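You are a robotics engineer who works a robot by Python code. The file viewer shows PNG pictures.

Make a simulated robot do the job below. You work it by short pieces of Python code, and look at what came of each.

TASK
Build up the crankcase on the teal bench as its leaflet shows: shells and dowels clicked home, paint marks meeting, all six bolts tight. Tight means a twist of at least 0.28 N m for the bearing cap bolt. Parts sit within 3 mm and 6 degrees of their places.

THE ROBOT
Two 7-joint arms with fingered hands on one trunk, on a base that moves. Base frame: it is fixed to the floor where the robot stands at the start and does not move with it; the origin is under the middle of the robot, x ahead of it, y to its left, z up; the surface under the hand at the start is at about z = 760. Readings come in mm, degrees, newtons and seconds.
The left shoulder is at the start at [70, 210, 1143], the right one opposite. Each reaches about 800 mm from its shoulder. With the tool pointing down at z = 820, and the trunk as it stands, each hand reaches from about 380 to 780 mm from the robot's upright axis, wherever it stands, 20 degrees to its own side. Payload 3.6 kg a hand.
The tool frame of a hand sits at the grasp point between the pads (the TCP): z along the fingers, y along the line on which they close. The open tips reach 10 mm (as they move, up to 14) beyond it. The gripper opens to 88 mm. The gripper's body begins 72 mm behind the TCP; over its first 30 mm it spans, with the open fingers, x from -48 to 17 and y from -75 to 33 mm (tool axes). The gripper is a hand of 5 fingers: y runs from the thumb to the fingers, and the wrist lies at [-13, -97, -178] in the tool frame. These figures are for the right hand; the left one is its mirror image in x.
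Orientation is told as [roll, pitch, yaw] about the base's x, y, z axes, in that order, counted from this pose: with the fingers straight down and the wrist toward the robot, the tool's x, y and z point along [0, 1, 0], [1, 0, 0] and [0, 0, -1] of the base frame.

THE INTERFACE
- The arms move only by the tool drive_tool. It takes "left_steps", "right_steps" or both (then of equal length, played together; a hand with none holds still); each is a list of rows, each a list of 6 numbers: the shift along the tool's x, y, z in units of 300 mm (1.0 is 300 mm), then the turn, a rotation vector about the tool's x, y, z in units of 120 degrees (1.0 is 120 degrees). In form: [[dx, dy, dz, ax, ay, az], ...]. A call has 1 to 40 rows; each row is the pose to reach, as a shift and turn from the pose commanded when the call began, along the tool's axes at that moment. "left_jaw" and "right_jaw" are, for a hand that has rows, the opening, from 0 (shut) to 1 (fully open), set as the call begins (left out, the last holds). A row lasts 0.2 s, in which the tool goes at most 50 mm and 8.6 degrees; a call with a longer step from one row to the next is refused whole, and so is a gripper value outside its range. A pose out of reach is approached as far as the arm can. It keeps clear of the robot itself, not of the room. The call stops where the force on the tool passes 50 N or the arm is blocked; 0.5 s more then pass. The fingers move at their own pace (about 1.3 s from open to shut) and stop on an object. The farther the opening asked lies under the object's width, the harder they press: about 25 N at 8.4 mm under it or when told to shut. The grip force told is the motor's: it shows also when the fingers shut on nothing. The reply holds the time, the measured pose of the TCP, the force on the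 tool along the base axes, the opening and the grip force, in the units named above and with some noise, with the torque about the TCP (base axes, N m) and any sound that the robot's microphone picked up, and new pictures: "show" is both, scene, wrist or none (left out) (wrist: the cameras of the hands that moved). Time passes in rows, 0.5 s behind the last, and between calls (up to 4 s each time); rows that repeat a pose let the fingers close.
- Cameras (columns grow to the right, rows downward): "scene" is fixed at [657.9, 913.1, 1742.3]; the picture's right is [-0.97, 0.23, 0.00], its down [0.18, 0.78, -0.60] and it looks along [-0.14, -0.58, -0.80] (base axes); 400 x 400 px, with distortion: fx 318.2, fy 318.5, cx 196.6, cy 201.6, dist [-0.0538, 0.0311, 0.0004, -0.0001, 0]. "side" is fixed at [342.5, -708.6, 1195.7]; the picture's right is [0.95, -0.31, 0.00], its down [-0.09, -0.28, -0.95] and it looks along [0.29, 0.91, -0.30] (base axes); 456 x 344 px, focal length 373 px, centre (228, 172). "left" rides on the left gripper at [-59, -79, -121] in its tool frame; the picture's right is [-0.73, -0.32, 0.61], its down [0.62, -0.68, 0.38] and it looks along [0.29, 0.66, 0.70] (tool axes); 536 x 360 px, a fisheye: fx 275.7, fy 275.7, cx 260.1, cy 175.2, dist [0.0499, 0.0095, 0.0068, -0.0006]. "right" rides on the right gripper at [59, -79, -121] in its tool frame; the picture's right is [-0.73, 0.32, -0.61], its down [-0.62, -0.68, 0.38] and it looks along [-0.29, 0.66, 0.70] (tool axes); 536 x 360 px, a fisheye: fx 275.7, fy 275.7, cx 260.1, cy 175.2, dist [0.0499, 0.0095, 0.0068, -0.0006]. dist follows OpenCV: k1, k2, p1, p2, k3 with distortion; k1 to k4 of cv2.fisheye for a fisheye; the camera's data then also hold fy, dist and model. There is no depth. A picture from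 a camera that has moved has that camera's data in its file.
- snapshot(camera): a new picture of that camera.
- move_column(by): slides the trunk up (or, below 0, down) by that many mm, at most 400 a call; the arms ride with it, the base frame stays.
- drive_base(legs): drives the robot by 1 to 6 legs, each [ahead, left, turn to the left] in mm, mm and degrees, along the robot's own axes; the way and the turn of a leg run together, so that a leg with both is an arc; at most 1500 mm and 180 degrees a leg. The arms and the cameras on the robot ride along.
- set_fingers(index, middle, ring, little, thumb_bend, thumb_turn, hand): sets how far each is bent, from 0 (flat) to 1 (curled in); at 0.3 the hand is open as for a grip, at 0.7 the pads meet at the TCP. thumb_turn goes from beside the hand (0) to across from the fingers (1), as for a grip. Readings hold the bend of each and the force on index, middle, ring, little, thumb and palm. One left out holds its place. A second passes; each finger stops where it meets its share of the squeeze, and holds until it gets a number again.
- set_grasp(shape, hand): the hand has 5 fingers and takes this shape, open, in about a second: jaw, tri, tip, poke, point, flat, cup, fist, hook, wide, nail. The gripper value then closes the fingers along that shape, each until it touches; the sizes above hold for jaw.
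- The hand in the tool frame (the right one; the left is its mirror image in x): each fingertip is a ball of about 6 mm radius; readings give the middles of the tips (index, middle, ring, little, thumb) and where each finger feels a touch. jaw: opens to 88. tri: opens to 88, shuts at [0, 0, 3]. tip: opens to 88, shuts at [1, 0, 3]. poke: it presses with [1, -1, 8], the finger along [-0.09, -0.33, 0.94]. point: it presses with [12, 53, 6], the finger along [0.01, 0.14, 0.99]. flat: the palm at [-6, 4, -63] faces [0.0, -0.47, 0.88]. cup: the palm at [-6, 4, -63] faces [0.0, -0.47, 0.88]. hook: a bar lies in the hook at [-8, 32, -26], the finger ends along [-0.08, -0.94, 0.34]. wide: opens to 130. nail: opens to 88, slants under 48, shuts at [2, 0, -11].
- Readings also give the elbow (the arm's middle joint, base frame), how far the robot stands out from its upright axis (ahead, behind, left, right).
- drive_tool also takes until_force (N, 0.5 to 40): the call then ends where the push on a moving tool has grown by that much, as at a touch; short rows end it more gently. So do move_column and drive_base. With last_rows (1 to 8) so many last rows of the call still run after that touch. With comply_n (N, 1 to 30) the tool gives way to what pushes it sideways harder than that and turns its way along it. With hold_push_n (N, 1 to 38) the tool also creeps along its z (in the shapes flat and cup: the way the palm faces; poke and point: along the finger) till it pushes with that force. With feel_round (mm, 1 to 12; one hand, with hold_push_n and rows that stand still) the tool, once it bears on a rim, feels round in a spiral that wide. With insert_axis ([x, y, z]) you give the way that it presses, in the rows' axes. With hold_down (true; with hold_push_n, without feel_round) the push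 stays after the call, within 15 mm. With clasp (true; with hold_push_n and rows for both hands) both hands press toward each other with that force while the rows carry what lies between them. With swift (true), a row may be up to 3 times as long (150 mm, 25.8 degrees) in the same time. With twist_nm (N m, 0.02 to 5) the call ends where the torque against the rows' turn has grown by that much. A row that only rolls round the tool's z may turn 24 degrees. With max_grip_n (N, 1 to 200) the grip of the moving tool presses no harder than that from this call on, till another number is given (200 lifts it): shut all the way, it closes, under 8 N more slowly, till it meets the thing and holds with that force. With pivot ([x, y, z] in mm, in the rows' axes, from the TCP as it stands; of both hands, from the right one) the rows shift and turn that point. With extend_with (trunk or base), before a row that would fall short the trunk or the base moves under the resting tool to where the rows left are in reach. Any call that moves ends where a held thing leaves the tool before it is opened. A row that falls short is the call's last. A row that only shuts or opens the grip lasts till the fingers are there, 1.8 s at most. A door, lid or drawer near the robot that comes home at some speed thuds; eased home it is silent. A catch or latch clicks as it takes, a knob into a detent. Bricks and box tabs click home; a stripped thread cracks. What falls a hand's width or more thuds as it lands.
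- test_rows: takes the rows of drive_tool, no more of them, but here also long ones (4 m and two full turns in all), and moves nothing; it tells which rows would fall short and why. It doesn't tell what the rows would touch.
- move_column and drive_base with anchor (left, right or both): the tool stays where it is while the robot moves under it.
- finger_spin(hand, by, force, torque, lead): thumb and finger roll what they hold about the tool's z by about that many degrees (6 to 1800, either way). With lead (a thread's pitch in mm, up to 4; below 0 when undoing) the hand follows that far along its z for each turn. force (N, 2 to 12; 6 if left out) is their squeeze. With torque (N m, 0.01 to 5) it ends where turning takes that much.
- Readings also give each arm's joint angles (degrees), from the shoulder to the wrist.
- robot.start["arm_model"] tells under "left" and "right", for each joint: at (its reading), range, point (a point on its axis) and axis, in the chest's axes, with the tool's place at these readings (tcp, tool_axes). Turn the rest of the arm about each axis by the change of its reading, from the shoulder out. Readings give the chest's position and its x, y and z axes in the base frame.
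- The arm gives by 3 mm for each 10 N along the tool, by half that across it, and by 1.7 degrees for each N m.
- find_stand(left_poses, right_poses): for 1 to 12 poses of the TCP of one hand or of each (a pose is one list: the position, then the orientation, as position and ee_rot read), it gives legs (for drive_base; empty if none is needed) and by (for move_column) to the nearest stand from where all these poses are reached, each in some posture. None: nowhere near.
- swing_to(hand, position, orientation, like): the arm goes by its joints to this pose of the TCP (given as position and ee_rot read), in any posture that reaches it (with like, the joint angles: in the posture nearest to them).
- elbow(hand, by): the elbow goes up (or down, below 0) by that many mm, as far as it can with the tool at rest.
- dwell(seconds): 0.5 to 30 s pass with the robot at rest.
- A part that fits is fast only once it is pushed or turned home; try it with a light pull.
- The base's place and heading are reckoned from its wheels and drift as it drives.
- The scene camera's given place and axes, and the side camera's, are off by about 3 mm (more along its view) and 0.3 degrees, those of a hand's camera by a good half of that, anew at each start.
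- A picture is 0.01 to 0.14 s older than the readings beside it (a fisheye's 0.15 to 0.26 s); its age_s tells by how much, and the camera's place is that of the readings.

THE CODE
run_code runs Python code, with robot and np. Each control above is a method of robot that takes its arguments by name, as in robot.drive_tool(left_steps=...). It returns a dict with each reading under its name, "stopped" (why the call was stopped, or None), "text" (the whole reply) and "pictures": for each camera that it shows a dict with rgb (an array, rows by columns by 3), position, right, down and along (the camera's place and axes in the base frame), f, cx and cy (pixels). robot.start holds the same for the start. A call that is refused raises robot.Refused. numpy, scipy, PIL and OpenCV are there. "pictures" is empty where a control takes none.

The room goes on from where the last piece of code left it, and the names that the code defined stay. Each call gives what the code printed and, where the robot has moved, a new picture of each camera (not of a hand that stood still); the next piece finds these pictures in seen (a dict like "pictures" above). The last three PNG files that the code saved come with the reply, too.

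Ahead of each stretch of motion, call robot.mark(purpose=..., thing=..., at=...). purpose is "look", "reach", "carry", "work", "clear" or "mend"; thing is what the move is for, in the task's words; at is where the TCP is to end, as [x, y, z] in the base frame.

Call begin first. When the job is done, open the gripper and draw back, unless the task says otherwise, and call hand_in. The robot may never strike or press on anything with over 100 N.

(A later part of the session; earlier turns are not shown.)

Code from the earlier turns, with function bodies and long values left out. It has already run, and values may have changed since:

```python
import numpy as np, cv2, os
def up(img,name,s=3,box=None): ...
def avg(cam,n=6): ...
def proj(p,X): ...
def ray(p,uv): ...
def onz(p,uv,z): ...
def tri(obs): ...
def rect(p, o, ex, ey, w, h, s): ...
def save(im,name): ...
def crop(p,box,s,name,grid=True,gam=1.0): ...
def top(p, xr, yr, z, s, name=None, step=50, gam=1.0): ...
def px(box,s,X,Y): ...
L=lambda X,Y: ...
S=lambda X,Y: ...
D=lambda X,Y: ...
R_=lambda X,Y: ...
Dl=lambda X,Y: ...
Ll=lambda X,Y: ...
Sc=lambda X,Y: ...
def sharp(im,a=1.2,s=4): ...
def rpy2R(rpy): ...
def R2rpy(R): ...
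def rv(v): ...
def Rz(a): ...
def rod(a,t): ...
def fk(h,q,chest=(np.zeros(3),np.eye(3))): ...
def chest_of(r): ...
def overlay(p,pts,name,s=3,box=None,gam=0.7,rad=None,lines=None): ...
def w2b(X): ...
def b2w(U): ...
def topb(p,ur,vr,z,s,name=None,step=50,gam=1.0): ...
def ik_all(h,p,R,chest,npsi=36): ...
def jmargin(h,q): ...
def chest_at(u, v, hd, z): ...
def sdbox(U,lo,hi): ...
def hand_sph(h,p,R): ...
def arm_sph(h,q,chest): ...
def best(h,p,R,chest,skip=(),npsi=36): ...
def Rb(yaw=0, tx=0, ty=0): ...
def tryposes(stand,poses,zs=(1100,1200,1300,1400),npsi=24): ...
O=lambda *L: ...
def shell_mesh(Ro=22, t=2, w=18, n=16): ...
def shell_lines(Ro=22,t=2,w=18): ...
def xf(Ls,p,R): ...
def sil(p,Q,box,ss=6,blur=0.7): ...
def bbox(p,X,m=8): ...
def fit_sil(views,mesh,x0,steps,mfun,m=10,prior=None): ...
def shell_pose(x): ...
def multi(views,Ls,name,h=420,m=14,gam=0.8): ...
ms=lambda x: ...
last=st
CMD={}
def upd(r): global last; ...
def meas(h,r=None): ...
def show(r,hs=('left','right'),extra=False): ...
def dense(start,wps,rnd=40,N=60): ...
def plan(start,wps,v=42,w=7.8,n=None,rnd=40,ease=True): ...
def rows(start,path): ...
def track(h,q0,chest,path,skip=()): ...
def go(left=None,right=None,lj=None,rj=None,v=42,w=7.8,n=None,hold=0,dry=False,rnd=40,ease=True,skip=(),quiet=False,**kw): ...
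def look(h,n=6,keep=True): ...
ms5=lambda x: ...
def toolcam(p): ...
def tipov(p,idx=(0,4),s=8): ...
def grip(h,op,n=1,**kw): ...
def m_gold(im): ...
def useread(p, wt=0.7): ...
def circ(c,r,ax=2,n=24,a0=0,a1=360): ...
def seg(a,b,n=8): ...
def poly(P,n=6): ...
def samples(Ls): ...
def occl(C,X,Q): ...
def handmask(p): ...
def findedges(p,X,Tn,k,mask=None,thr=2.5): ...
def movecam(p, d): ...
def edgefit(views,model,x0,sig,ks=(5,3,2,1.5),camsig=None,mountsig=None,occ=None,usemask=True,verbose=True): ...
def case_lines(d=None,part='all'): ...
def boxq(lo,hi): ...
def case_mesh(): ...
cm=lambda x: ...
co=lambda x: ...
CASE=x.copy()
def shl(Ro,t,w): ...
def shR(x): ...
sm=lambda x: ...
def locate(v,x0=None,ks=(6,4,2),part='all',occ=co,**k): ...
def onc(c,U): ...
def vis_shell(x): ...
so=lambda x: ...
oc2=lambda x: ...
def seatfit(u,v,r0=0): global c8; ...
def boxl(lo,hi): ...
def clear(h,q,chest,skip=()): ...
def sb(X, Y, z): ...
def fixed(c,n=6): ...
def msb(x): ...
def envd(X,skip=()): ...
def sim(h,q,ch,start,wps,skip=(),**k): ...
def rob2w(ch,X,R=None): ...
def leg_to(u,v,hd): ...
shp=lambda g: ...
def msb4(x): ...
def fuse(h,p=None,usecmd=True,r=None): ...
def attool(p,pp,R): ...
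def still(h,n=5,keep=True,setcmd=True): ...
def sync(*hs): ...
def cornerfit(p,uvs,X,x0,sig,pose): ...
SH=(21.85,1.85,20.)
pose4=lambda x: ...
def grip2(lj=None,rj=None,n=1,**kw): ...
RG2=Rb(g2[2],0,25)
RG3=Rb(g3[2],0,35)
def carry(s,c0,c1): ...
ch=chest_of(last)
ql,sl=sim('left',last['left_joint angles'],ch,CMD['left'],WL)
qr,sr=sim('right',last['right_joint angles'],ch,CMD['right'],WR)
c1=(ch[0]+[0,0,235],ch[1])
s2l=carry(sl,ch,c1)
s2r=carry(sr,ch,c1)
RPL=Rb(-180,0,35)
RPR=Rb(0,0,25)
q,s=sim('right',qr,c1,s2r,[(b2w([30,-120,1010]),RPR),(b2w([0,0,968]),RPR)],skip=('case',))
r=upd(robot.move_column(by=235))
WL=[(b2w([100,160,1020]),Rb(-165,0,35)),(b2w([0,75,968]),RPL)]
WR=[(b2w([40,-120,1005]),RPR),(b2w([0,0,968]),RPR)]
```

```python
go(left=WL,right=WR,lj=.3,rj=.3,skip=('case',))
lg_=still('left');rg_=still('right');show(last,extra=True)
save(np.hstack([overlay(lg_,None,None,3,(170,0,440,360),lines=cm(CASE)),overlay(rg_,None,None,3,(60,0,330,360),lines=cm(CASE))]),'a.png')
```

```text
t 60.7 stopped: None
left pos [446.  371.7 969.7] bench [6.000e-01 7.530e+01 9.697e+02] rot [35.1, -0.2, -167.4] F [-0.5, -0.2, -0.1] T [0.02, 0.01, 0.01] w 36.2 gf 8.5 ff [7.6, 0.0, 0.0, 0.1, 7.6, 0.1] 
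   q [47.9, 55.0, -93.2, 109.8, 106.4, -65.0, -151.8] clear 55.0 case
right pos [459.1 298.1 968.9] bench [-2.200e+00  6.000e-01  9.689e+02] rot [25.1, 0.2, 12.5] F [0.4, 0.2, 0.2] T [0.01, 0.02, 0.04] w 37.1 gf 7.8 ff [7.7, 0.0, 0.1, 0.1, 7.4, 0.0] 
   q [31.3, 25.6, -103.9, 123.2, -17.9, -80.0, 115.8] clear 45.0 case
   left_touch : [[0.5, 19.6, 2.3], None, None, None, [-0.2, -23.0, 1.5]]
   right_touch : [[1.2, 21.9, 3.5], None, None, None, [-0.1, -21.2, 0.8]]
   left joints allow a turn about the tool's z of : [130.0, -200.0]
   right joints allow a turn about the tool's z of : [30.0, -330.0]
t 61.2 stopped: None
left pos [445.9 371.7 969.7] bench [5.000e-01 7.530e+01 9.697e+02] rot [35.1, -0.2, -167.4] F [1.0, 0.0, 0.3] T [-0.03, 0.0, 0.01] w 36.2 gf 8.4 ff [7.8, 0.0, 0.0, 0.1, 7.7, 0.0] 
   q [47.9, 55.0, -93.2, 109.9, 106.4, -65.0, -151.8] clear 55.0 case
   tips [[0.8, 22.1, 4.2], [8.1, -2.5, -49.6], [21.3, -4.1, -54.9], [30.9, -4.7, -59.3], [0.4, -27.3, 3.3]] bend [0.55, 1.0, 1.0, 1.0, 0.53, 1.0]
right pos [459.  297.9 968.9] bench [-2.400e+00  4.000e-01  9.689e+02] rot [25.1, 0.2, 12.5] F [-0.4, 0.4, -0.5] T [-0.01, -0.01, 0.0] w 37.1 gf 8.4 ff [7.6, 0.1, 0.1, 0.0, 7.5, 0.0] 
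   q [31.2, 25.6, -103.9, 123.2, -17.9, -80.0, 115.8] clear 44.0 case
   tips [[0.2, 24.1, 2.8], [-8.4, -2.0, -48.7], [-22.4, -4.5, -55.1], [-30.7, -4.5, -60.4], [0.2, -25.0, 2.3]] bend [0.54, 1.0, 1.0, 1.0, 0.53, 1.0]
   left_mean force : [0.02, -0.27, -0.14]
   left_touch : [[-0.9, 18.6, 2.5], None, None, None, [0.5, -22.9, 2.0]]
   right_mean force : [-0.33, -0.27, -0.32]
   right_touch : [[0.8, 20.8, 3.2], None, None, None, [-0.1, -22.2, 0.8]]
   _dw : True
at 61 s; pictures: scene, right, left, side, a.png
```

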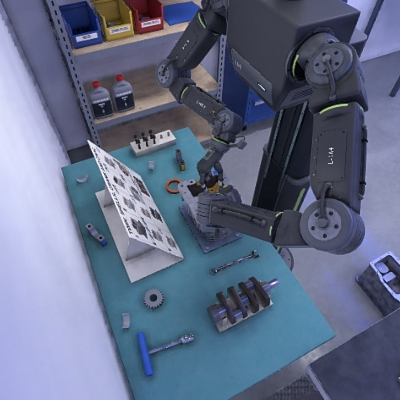

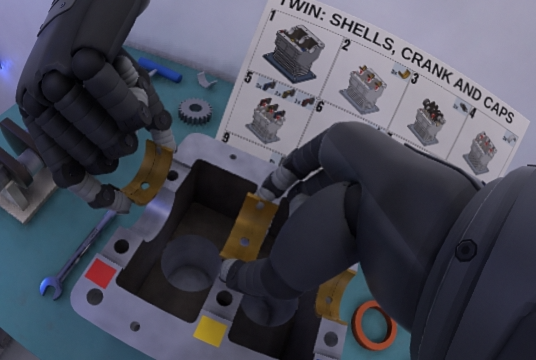

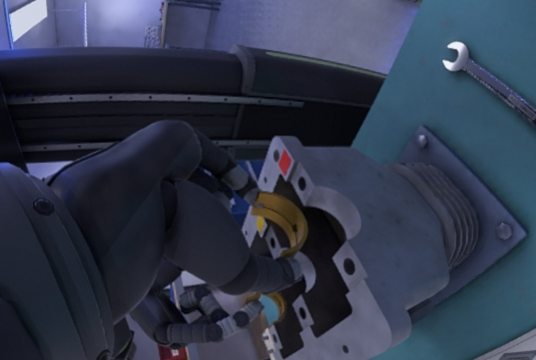

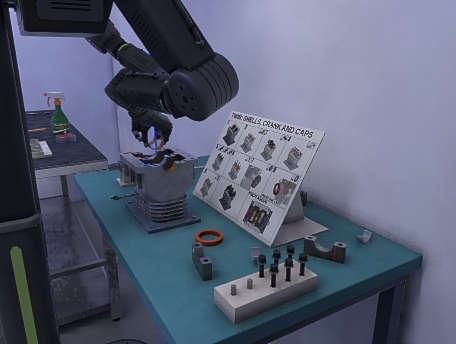

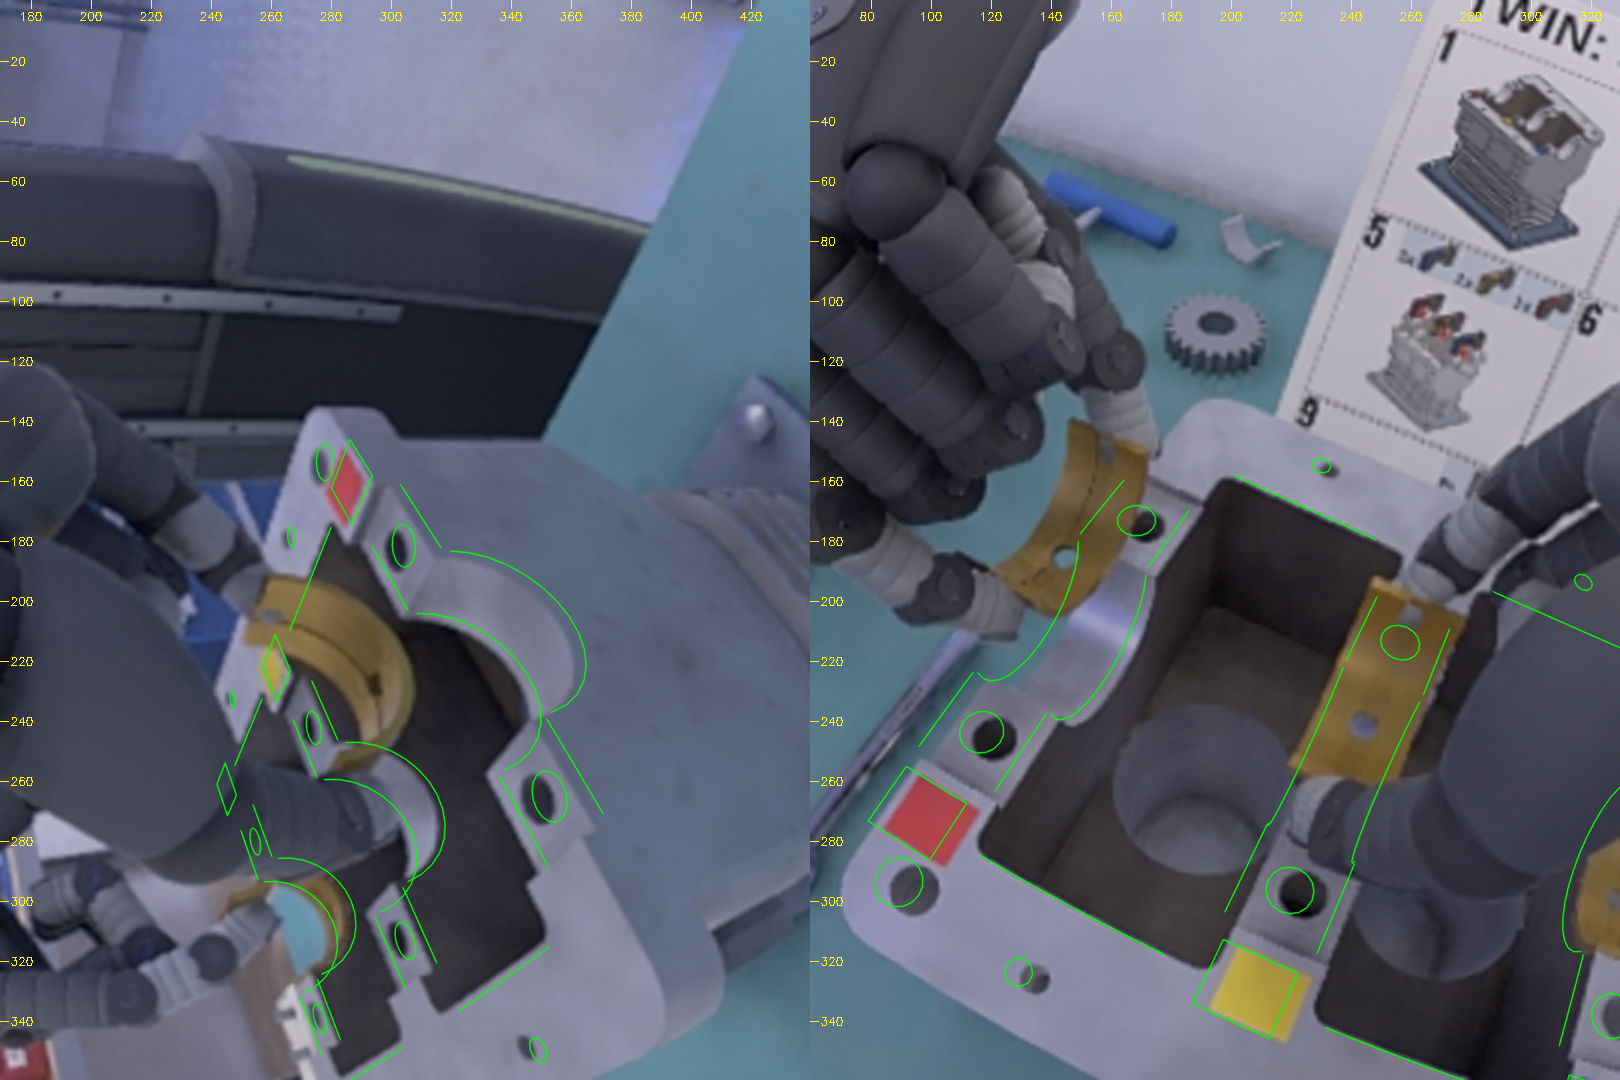

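```python
def addmask(v,polys):
    v['mask']=handmask(v)
    for P in polys: cv2.fillPoly(v['mask'],[np.array(P,np.int32)],1)
addmask(lg_,[[(248,215),(258,188),(295,195),(312,230),(305,285),(270,270)],[(170,290),(290,285),(290,330),(170,360)]])
addmask(rg_,[[(215,255),(247,188),(285,205),(260,290),(215,290)],[(60,0),(150,0),(180,150),(155,205),(120,218),(60,200)]])
cL=locate(lg_,ks=(5,3,2));cR=locate(rg_,ks=(8,6,4,2))
print(w2b(cL[:3]),w2b(cR[:3]))
save(np.hstack([crop(lg_,(243,182,318,267),10,None,gam=.7),crop(rg_,(210,185,285,270),10,None,gam=.7)]),'a.png')
```

```text
fit [460.63 294.18 929.93  12.06] sd [0.11 0.21 0.15 0.09] [(222, 0.11)]
fit [462.49 294.99 928.98  12.36] sd [0.07 0.07 0.16 0.06] [(233, 0.2)]
[ -1.574961    -3.55833766 929.92532852] [ 4.14806811e-01 -3.15819303e+00  9.28975369e+02]
at 61 s; pictures: a.png
```

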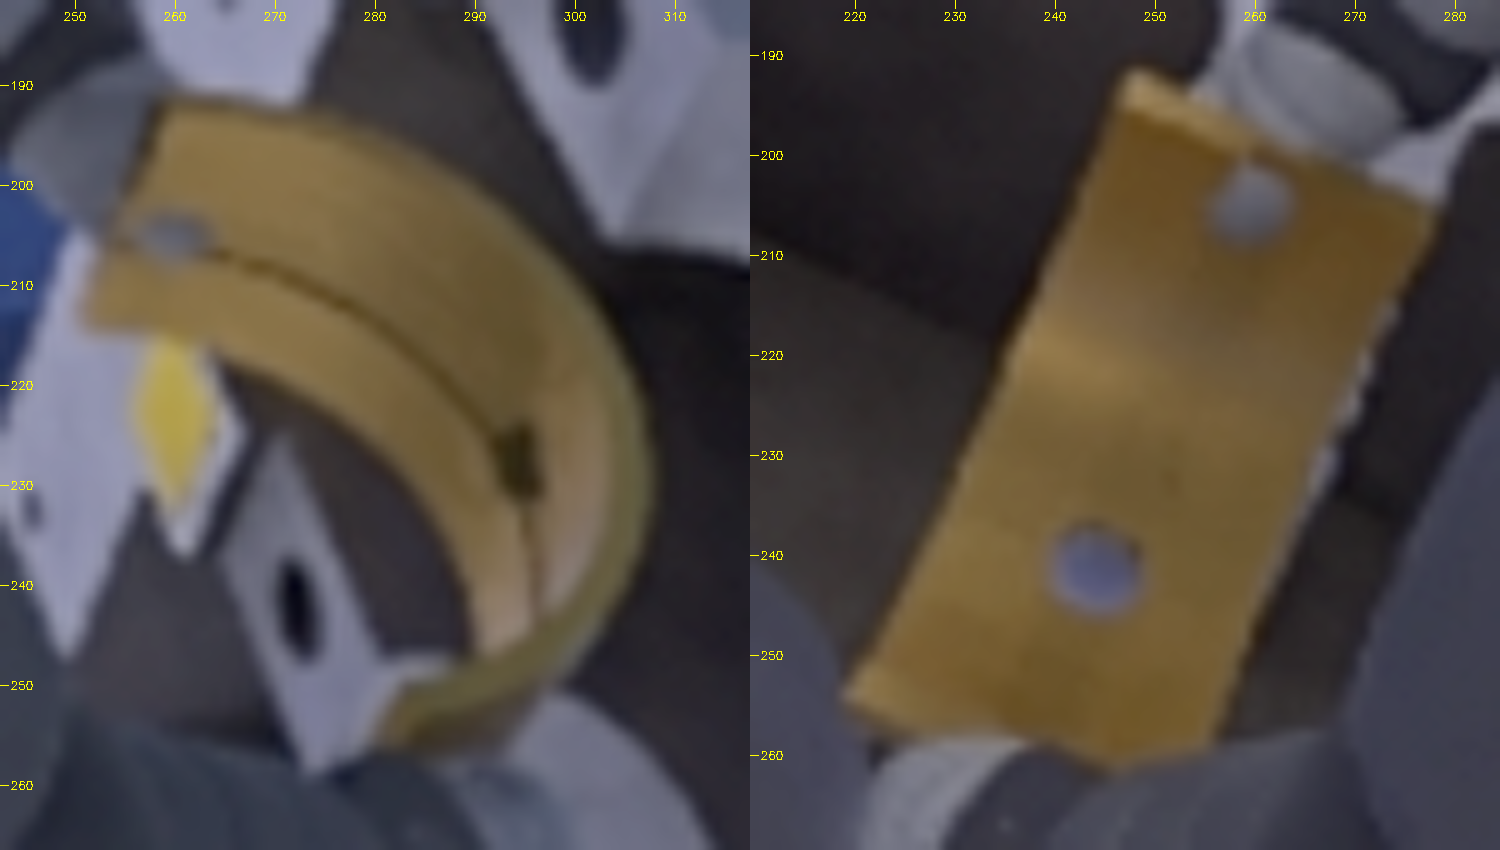

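```python
def inhand(v,uvs,X,c0,ty,flip=1):
    p,R=v['tool'];R0s=R@rv([0,-ty,0])@np.array([[0,1,0],[1,0,0],[0,0,-1.]])   # shell x along the tool's y
    pose=lambda x:(p+R@x[:3],R0s@Rz(x[3])@rv([0,x[4],0])@rv([x[5],0,0]))
    x,e=cornerfit(v,np.array(uvs),X,list(c0)+[0,0,0],[1,1,1,2,4,4],pose);print(x.round(1),e);return pose(x)
a=20.9;b=9.9
bx=(243,182)
sL=inhand(lg_,[px(bx,10,*q) for q in [(170,102),(82,325),(408,693),(518,464)]],[[a,-b,0],[a,b,0],[-a,-b,0],[0,0,-20.3]],[2.9,-1.7,.5],35)
bx=(210,185)
sR=inhand(rg_,[px(bx,10,q[0]-750,q[1]) for q in [(1122,85),(1440,222),(848,685),(1096,569)]],[[a,b,0],[a,-b,0],[-a,b,0],[0,0,-20.7]],[.6,-.4,-.6],25)
for s,c,v in ((sL,cL,75),(sR,cR,0)):
    print(Rz(-c[3])@(s[0]-onc(c,[0,v,0])),(Rz(-c[3])@s[1]).round(3))
save(np.hstack([overlay(lg_,None,None,7,(235,180,330,275),lines=xf(shl(*SH),*sL)),overlay(rg_,None,None,7,(100,125,290,270),lines=xf(shl(*SH),*sR)+xf(shl(*SH),sL[0]-cL[:3]+cR[:3],sL[1]))[:665]]),'a.png')
```

```text
[4.  0.8 0.  1.1 2.4 3.7] [-0.2  0.1 -0.5 -0.3 -0.  -0.   0.9  0.3]
[ 0.1 -0.7 -0.4  0.4 -3.2 -0. ] [ 0.9 -0.  -0.7 -0.5 -0.1  0.1 -0.1  0.4]
[ 0.73191907  0.41286593 41.4000821 ] [[-0.999  0.024 -0.042]
 [-0.027 -0.998  0.064]
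 [-0.041  0.065  0.997]]
[-2.48189711  3.12638967 39.82515115] [[ 0.999 -0.008 -0.054]
 [ 0.008  1.    -0.002]
 [ 0.054  0.001  0.999]]
at 61 s; pictures: a.png
```

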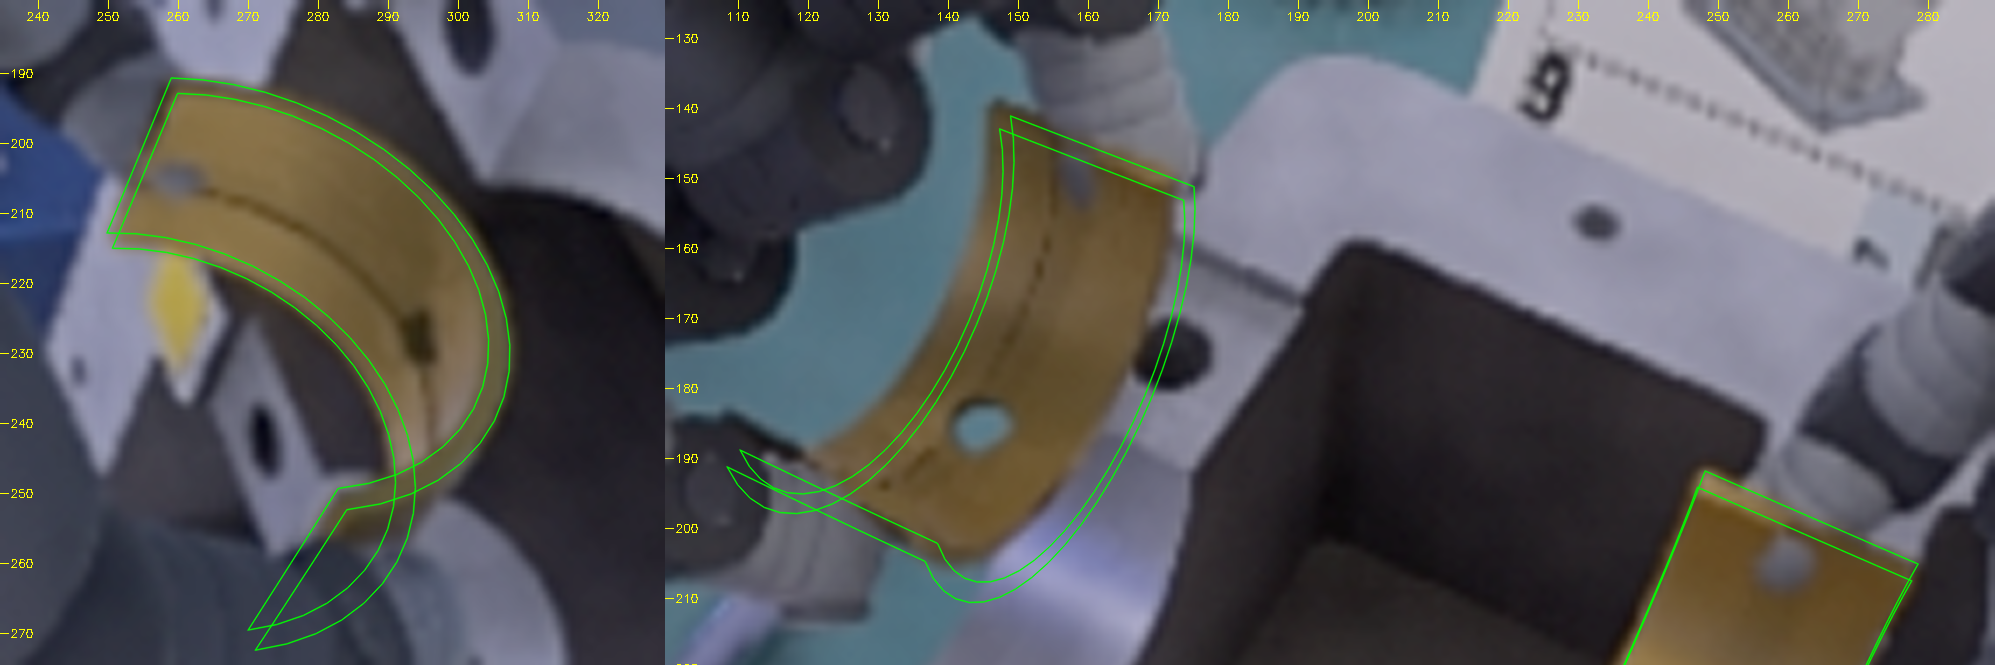

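```python
dL=-Rz(cL[3])@[1.7,1.2,0];dR=-Rz(cR[3])@[-2.5,3.1,0]
pL=CMD['left'][0]+dL;pR=CMD['right'][0]+dR;pL[2]=cL[2]+11;pR[2]=cR[2]+10.2
RL=Rz(-1.2)@Rz(2.4)@CMD['left'][1];RR=Rz(-.4)@CMD['right'][1]
go(left=[(pL+[0,0,14],RL),(pL,RL)],right=[(pR+[0,0,14],RR),(pR,RR)],v=10,rnd=8)
lh=still('left');rh=still('right');show(last,extra=True)
addmask(lh,[[(248,215),(258,188),(295,195),(312,230),(305,285),(270,270)],[(170,290),(290,285),(290,330),(170,360)]])
addmask(rh,[[(215,255),(247,188),(285,205),(260,290),(215,290)],[(60,0),(150,0),(180,150),(155,205),(120,218),(60,200)]])
cL2=locate(lh,cL,ks=(4,3,2));cR2=locate(rh,cR,ks=(4,3,2))
for s,v0,v,c,vv,ex in ((sL,lg_,lh,cL2,75,[1,.8,0]),(sR,rg_,rh,cR2,0,[0,0,0])):
    q=v['tool'][0]+v['tool'][1]@v0['tool'][1].T@(s[0]-v0['tool'][0]);print(Rz(-c[3])@(q-onc(c,[0,vv,0]))+ex)
save(np.hstack([crop(lh,(220,160,350,300),6,None,gam=.7),crop(rh,(100,130,300,310),5,None,gam=.7)[:840]]),'a.png')
```

```text
t 62.8 stopped: None
left pos [444.7 369.4 941. ] bench [ -1.2  73.3 941. ] rot [35.2, -0.3, -166.5] F [-0.1, 0.4, -0.2] T [-0.01, 0.01, -0.01] w 36.2 gf 8.2 ff [7.9, 0.0, 0.0, 0.0, 7.8, 0.0] 
   q [45.0, 52.6, -93.7, 104.9, 105.9, -62.9, -154.7] clear 27.0 case
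right pos [462.2 295.  940.4] bench [ 1.000e-01 -3.100e+00  9.404e+02] rot [25.0, 0.3, 12.1] F [0.6, -0.1, 0.6] T [0.0, -0.03, 0.02] w 37.0 gf 8.0 ff [8.4, 0.0, 0.0, 0.1, 7.2, 0.0] 
   q [23.0, 26.9, -97.4, 117.6, -21.9, -73.1, 112.0] clear 15.0 case
   left_touch : [[-0.4, 19.3, 2.0], None, None, None, [1.2, -23.0, 2.4]]
   right_touch : [[-0.2, 20.1, 4.2], None, None, None, [0.7, -22.1, 1.0]]
   left joints allow a turn about the tool's z of : [130.0, -200.0]
   right joints allow a turn about the tool's z of : [40.0, -330.0]
t 63.3 stopped: None
left pos [444.7 369.3 941. ] bench [ -1.2  73.2 941. ] rot [35.2, -0.3, -166.5] F [-0.1, 0.3, -0.1] T [-0.02, -0.01, 0.02] w 36.2 gf 8.0 ff [7.8, 0.0, 0.1, 0.0, 7.8, 0.0] 
   q [45.0, 52.6, -93.7, 104.9, 105.9, -62.9, -154.6] clear 27.0 case
   tips [[0.8, 22.1, 4.2], [8.1, -2.5, -49.6], [21.3, -4.1, -54.9], [30.9, -4.7, -59.3], [0.4, -27.3, 3.3]] bend [0.55, 1.0, 1.0, 1.0, 0.53, 1.0]
right pos [461.9 295.  940.4] bench [-2.000e-01 -3.000e+00  9.404e+02] rot [25.0, 0.3, 12.1] F [0.3, 0.1, 1.2] T [-0.02, -0.01, -0.01] w 37.0 gf 8.2 ff [8.6, 0.0, 0.1, 0.1, 7.2, 0.0] 
   q [22.9, 26.9, -97.4, 117.6, -22.0, -73.1, 112.0] clear 15.0 case
   tips [[0.2, 24.1, 2.8], [-8.4, -2.0, -48.7], [-22.4, -4.5, -55.1], [-30.7, -4.5, -60.4], [0.9, -25.3, 1.9]] bend [0.54, 1.0, 1.0, 1.0, 0.53, 1.0]
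   left_mean force : [-0.43, 0.19, -0.29]
   left_touch : [[-0.4, 19.6, 2.3], None, None, None, [0.7, -22.8, 1.9]]
   right_mean force : [0.38, -0.04, 0.97]
   right_touch : [[0.7, 21.2, 3.8], None, None, None, [0.4, -21.3, 2.1]]
   _dw : True
fit [461.58 294.46 929.93  12.25] sd [0.18 0.31 0.17 0.15] [(114, 0.18)]
fit [461.83 295.03 929.72  12.48] sd [0.07 0.07 0.13 0.06] [(195, 0.2)]
[-4.72438568e-03  5.76031348e-02  1.32337624e+01]
[-0.05646677 -0.25167247 10.41804645]
at 63 s; pictures: scene, right, left, side, a.png
```

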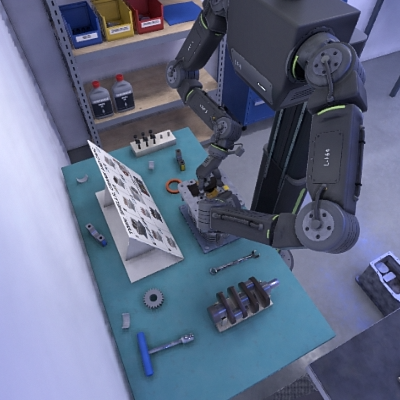

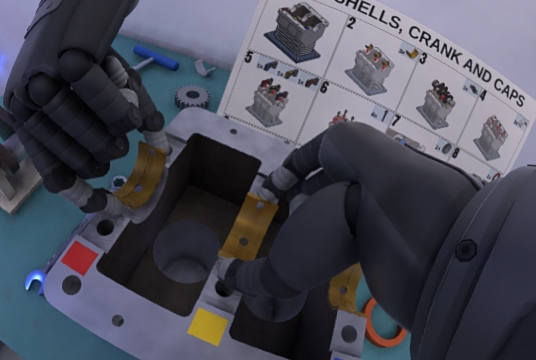

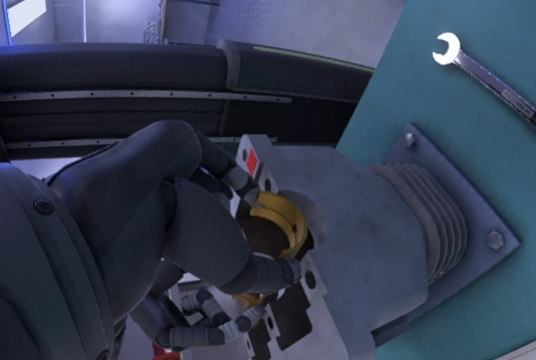

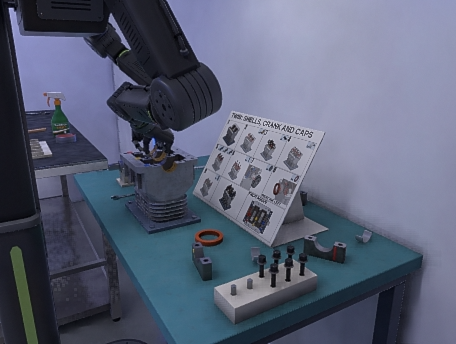

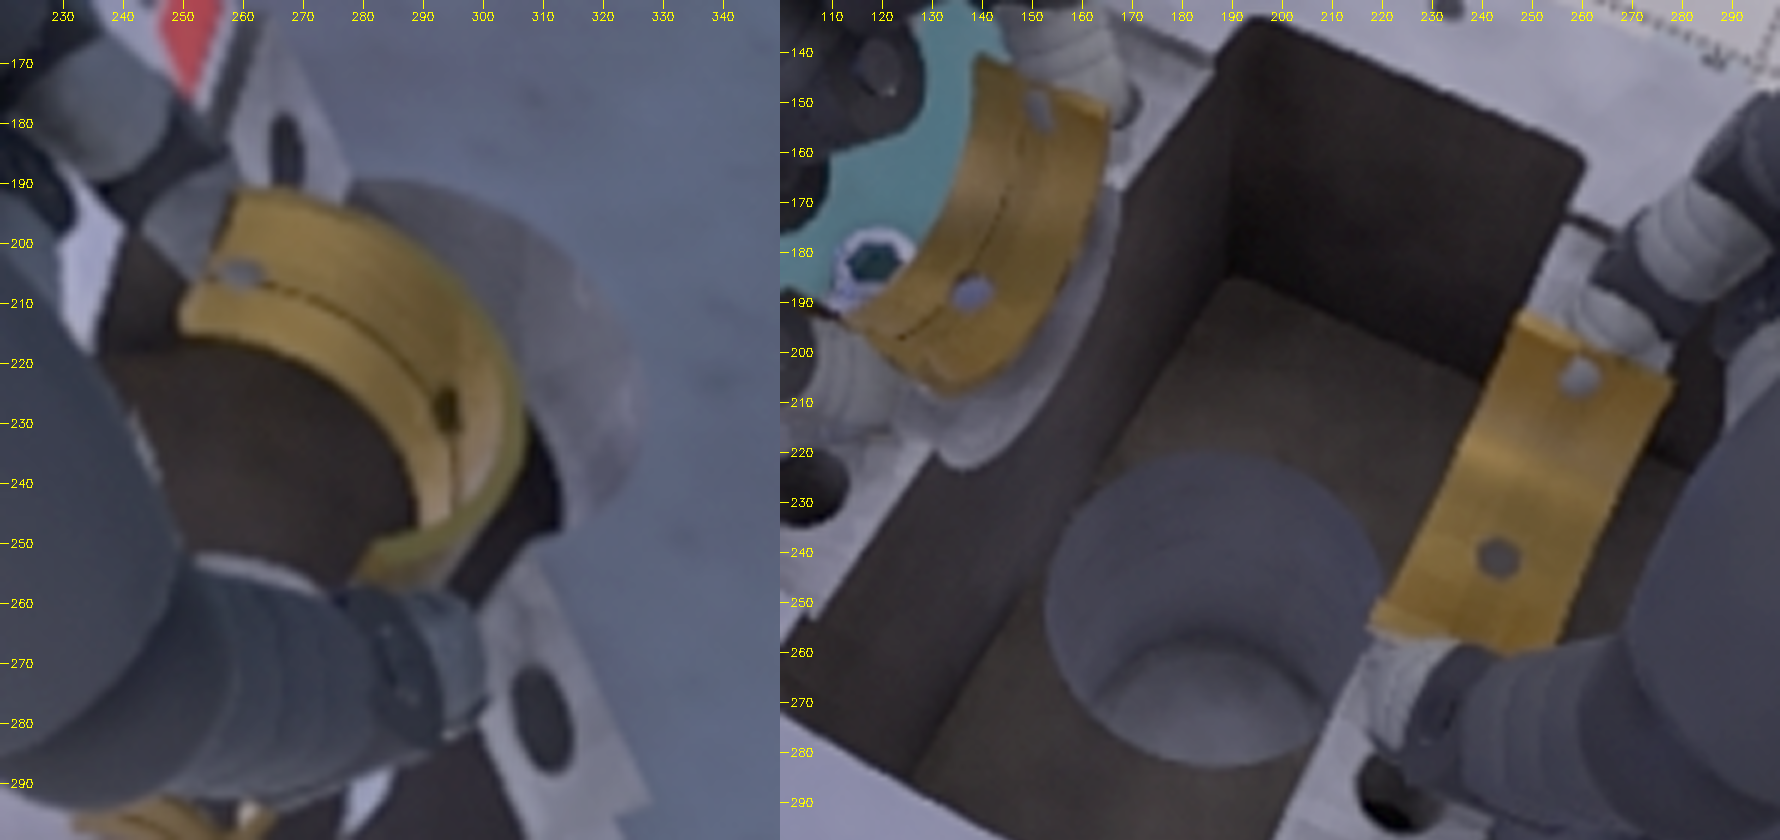

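```python
grip2(47/88,47/88)
li=still('left');ri=still('right')
cL3=cL2.copy();cR3=cR2.copy()
cL3[:3]+=li['tool'][0]-lh['tool'][0];cR3[:3]+=ri['tool'][0]-rh['tool'][0]
seatl=lambda c,v,r=0:xf(shl(*SH),onc(c,[0,v,0]),Rz(c[3])@rv([0,r,0]))
save(np.hstack([crop(li,(220,160,350,300),6,None,gam=.7),crop(ri,(100,130,300,310),5,None,gam=.7)[:840]]),'a.png')
save(np.hstack([overlay(li,None,None,6,(220,160,350,300),lines=seatl(cL3,75)),overlay(ri,None,None,5,(100,130,300,310),lines=seatl(cR3,75)+seatl(cR3,0))[:840]]),'b.png')
```

```text
t 65.0 stopped: None
left pos [444.7 369.4 941.1] bench [ -1.2  73.3 941.1] rot [35.2, -0.3, -166.5] F [-0.5, -0.6, 0.3] T [0.01, 0.01, 0.03] w 46.7 gf 0.0 ff [0.1, 0.0, 0.0, 0.1, 0.1, 0.0] 
   q [45.0, 52.6, -93.7, 105.0, 105.9, -62.9, -154.6] clear 27.0 case
   tips [[-0.5, 29.2, 3.1], [8.0, -4.3, -40.1], [21.0, -6.0, -47.6], [31.3, -6.4, -54.7], [0.2, -31.1, 3.6]] bend [0.49, 0.93, 0.96, 0.98, 0.48, 1.0]
right pos [461.8 295.1 940.1] bench [-2.000e-01 -2.900e+00  9.401e+02] rot [25.0, 0.3, 12.1] F [-1.2, -0.8, -1.0] T [0.02, 0.03, 0.04] w 46.9 gf 0.1 ff [0.1, 0.1, 0.0, 0.0, 0.1, 0.0] 
   q [22.9, 26.9, -97.4, 117.6, -22.0, -73.1, 112.0] clear 15.0 case
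   tips [[1.1, 29.8, 3.7], [-7.8, -3.1, -39.9], [-20.4, -7.7, -49.2], [-30.8, -5.7, -53.8], [-0.4, -29.9, 2.5]] bend [0.48, 0.94, 0.97, 0.98, 0.49, 1.0]
   left_mean force : [0.22, 0.02, -0.13]
   right_mean force : [0.15, -0.09, 0.39]
   left joints allow a turn about the tool's z of : [130.0, -200.0]
   right joints allow a turn about the tool's z of : [40.0, -330.0]
at 65 s; pictures: scene, right, left, side, a.png, b.png
```

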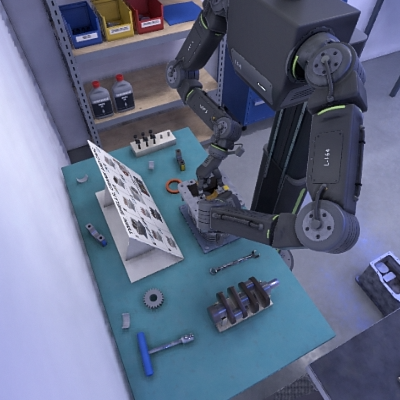

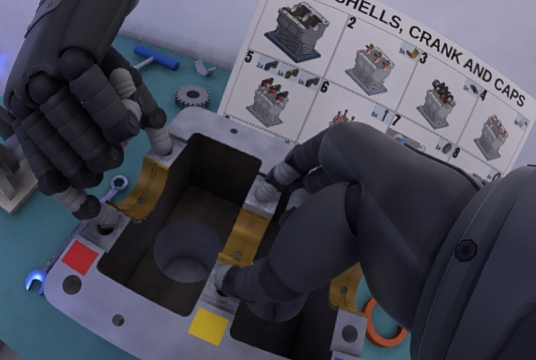

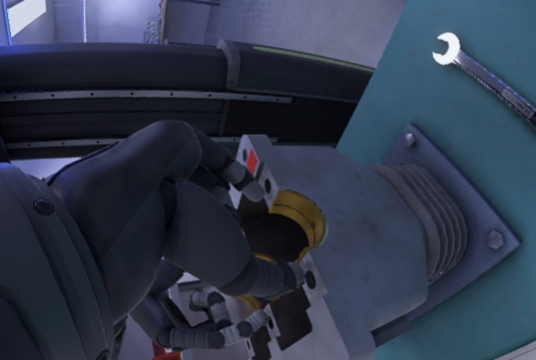

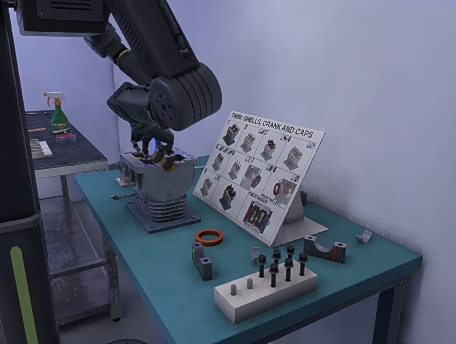

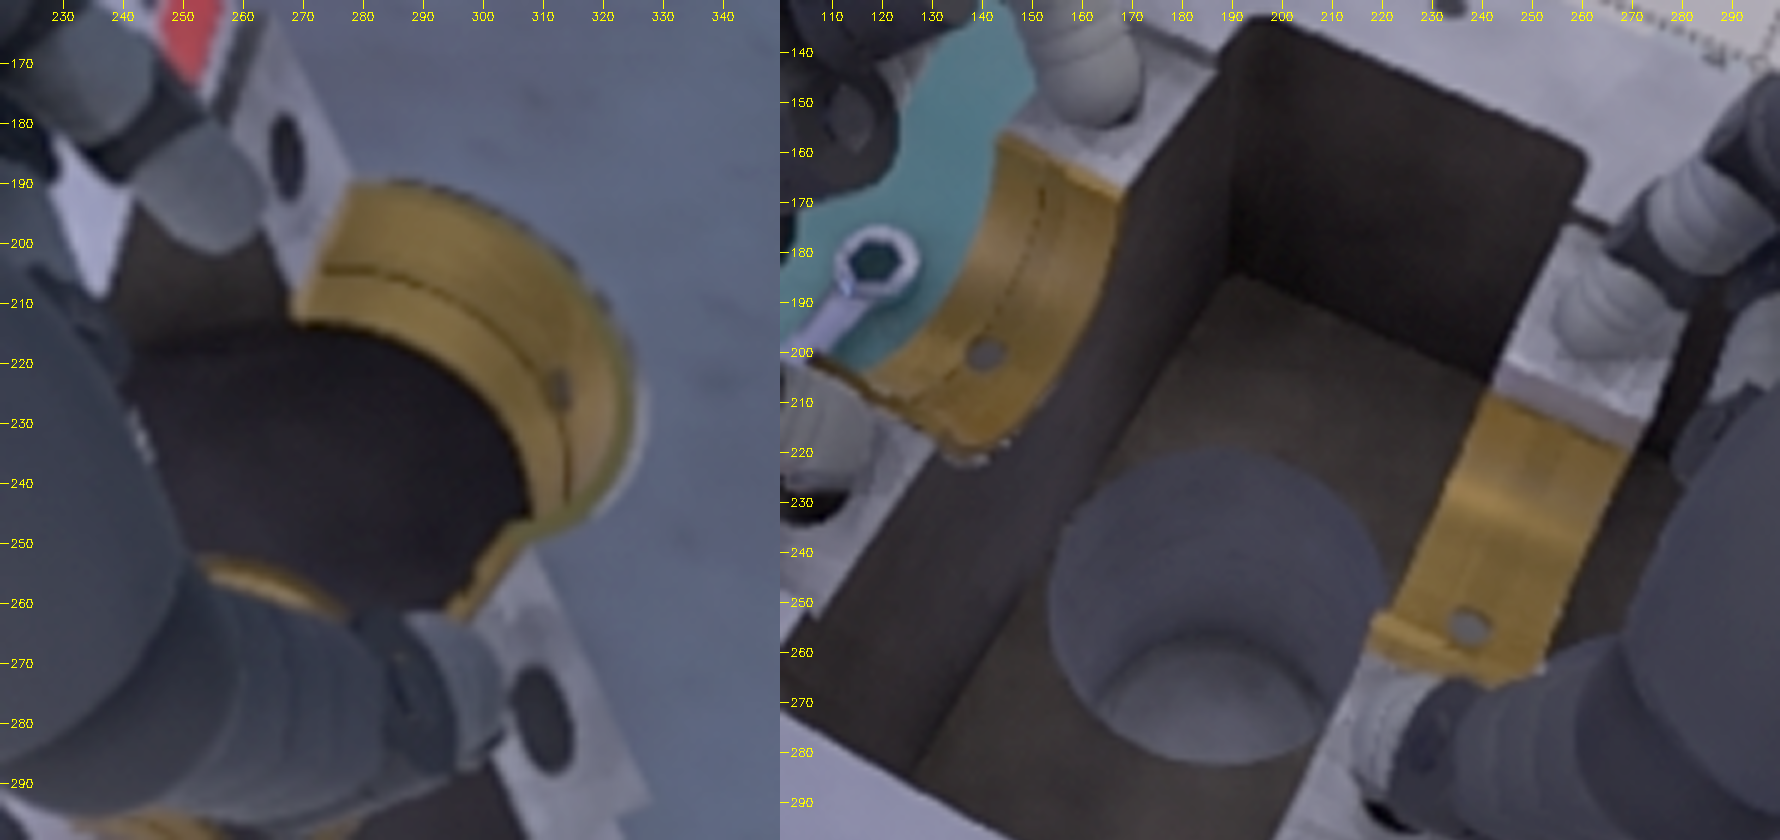

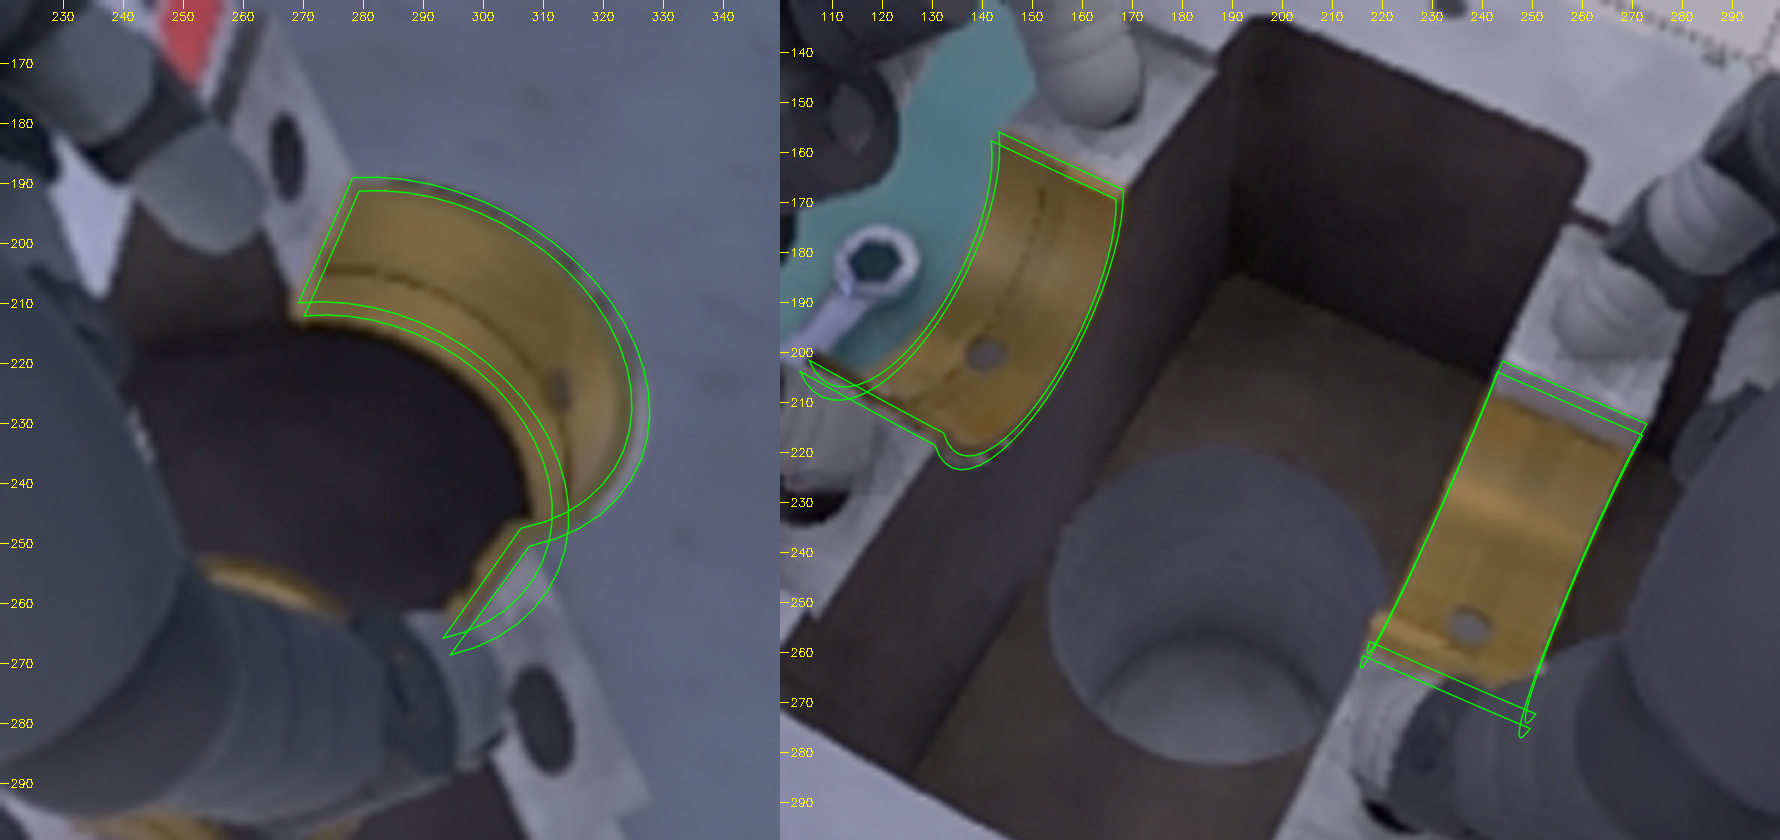

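```python
robot.mark(purpose='work',thing='gold bearing shells',at=list(onc(cL2,[0,75,-9])))
pL,RL=CMD['left'];pR,RR=CMD['right']
go(left=[(pL+[0,0,3],RL)],right=[(pR+[0,0,7.5],RR)],quiet=True)
r=upd(robot.drive_tool(left_steps=[[0]*6],right_steps=[[0]*6],left_jaw=0.,right_jaw=29.5/88,max_grip_n=5))
tL=onc(cL3,[0,75,-11.3])-RL@[-.5,-2,3]
r=go(left=[(tL+[0,0,2.5],RL)],right=[(pR+[0,0,-.3],RR)],n=5,ease=False)
rj_=still('right',setcmd=False);show(last,extra=True)
overlay(rj_,None,'a.png',5,(100,130,300,310),lines=seatl(cR3,75)+seatl(cR3,0))
```

```text
t 70.5 stopped: None
left pos [443.4 366.7 925.3] bench [ -3.   71.  925.3] rot [35.2, -0.3, -166.6] F [-0.4, 0.4, 0.2] T [0.02, 0.01, -0.02] w 0.0 gf 5.2 ff [0.0, 0.1, 0.0, 0.1, 0.0, 0.0] 
   q [44.6, 50.7, -95.5, 101.9, 106.2, -61.2, -156.6] clear 11.0 case
right pos [461.3 294.6 940.7] bench [-8.000e-01 -3.300e+00  9.407e+02] rot [24.9, 0.3, 11.9] F [-0.8, 0.3, 1.8] T [0.0, 0.05, 0.02] w 27.7 gf 0.0 ff [0.0, 0.0, 0.0, 0.0, 2.5, 0.1] 
   q [21.3, 27.0, -95.7, 117.6, -22.3, -72.6, 110.5] clear 16.0 case
   right_touch : [None, None, None, None, [-4.0, -23.8, 10.0]]
   left joints allow a turn about the tool's z of : [130.0, -210.0]
   right joints allow a turn about the tool's z of : [40.0, -330.0]
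t 71.0 stopped: None
left pos [443.4 366.6 925.2] bench [ -3.1  70.9 925.2] rot [35.2, -0.3, -166.5] F [0.3, 0.0, 0.0] T [-0.02, 0.0, 0.03] w 0.0 gf 5.0 ff [0.1, 0.1, 0.1, 0.0, 0.1, 0.0] 
   q [44.6, 50.7, -95.5, 101.9, 106.2, -61.2, -156.5] clear 11.0 case
   tips [[-2.0, 2.1, 3.6], [7.5, -2.2, -46.8], [21.4, -5.4, -54.0], [30.8, -4.8, -58.6], [0.2, -6.4, 2.2]] bend [0.7, 0.99, 1.0, 1.0, 0.7, 1.0]
right pos [461.3 294.5 940.6] bench [-9.000e-01 -3.400e+00  9.406e+02] rot [24.9, 0.3, 11.9] F [-0.6, -0.8, 2.1] T [-0.04, 0.06, 0.01] w 27.7 gf 0.1 ff [0.0, 0.1, 0.0, 0.0, 2.5, 0.0] 
   q [21.3, 27.1, -95.7, 117.7, -22.2, -72.5, 110.4] clear 16.0 case
   tips [[0.3, 21.2, 4.5], [-7.8, -3.1, -39.9], [-21.4, -5.3, -46.9], [-31.0, -7.1, -51.9], [0.3, -22.0, 2.8]] bend [0.55, 0.93, 0.95, 0.96, 0.57, 1.0]
   left_mean force : [0.14, -0.06, -0.11]
   right_mean force : [0.45, -0.37, 2.52]
   right_touch : [None, None, None, None, [-4.4, -24.0, 10.4]]
   _dw : True
at 71 s; pictures: scene, right, left, side, a.png
```

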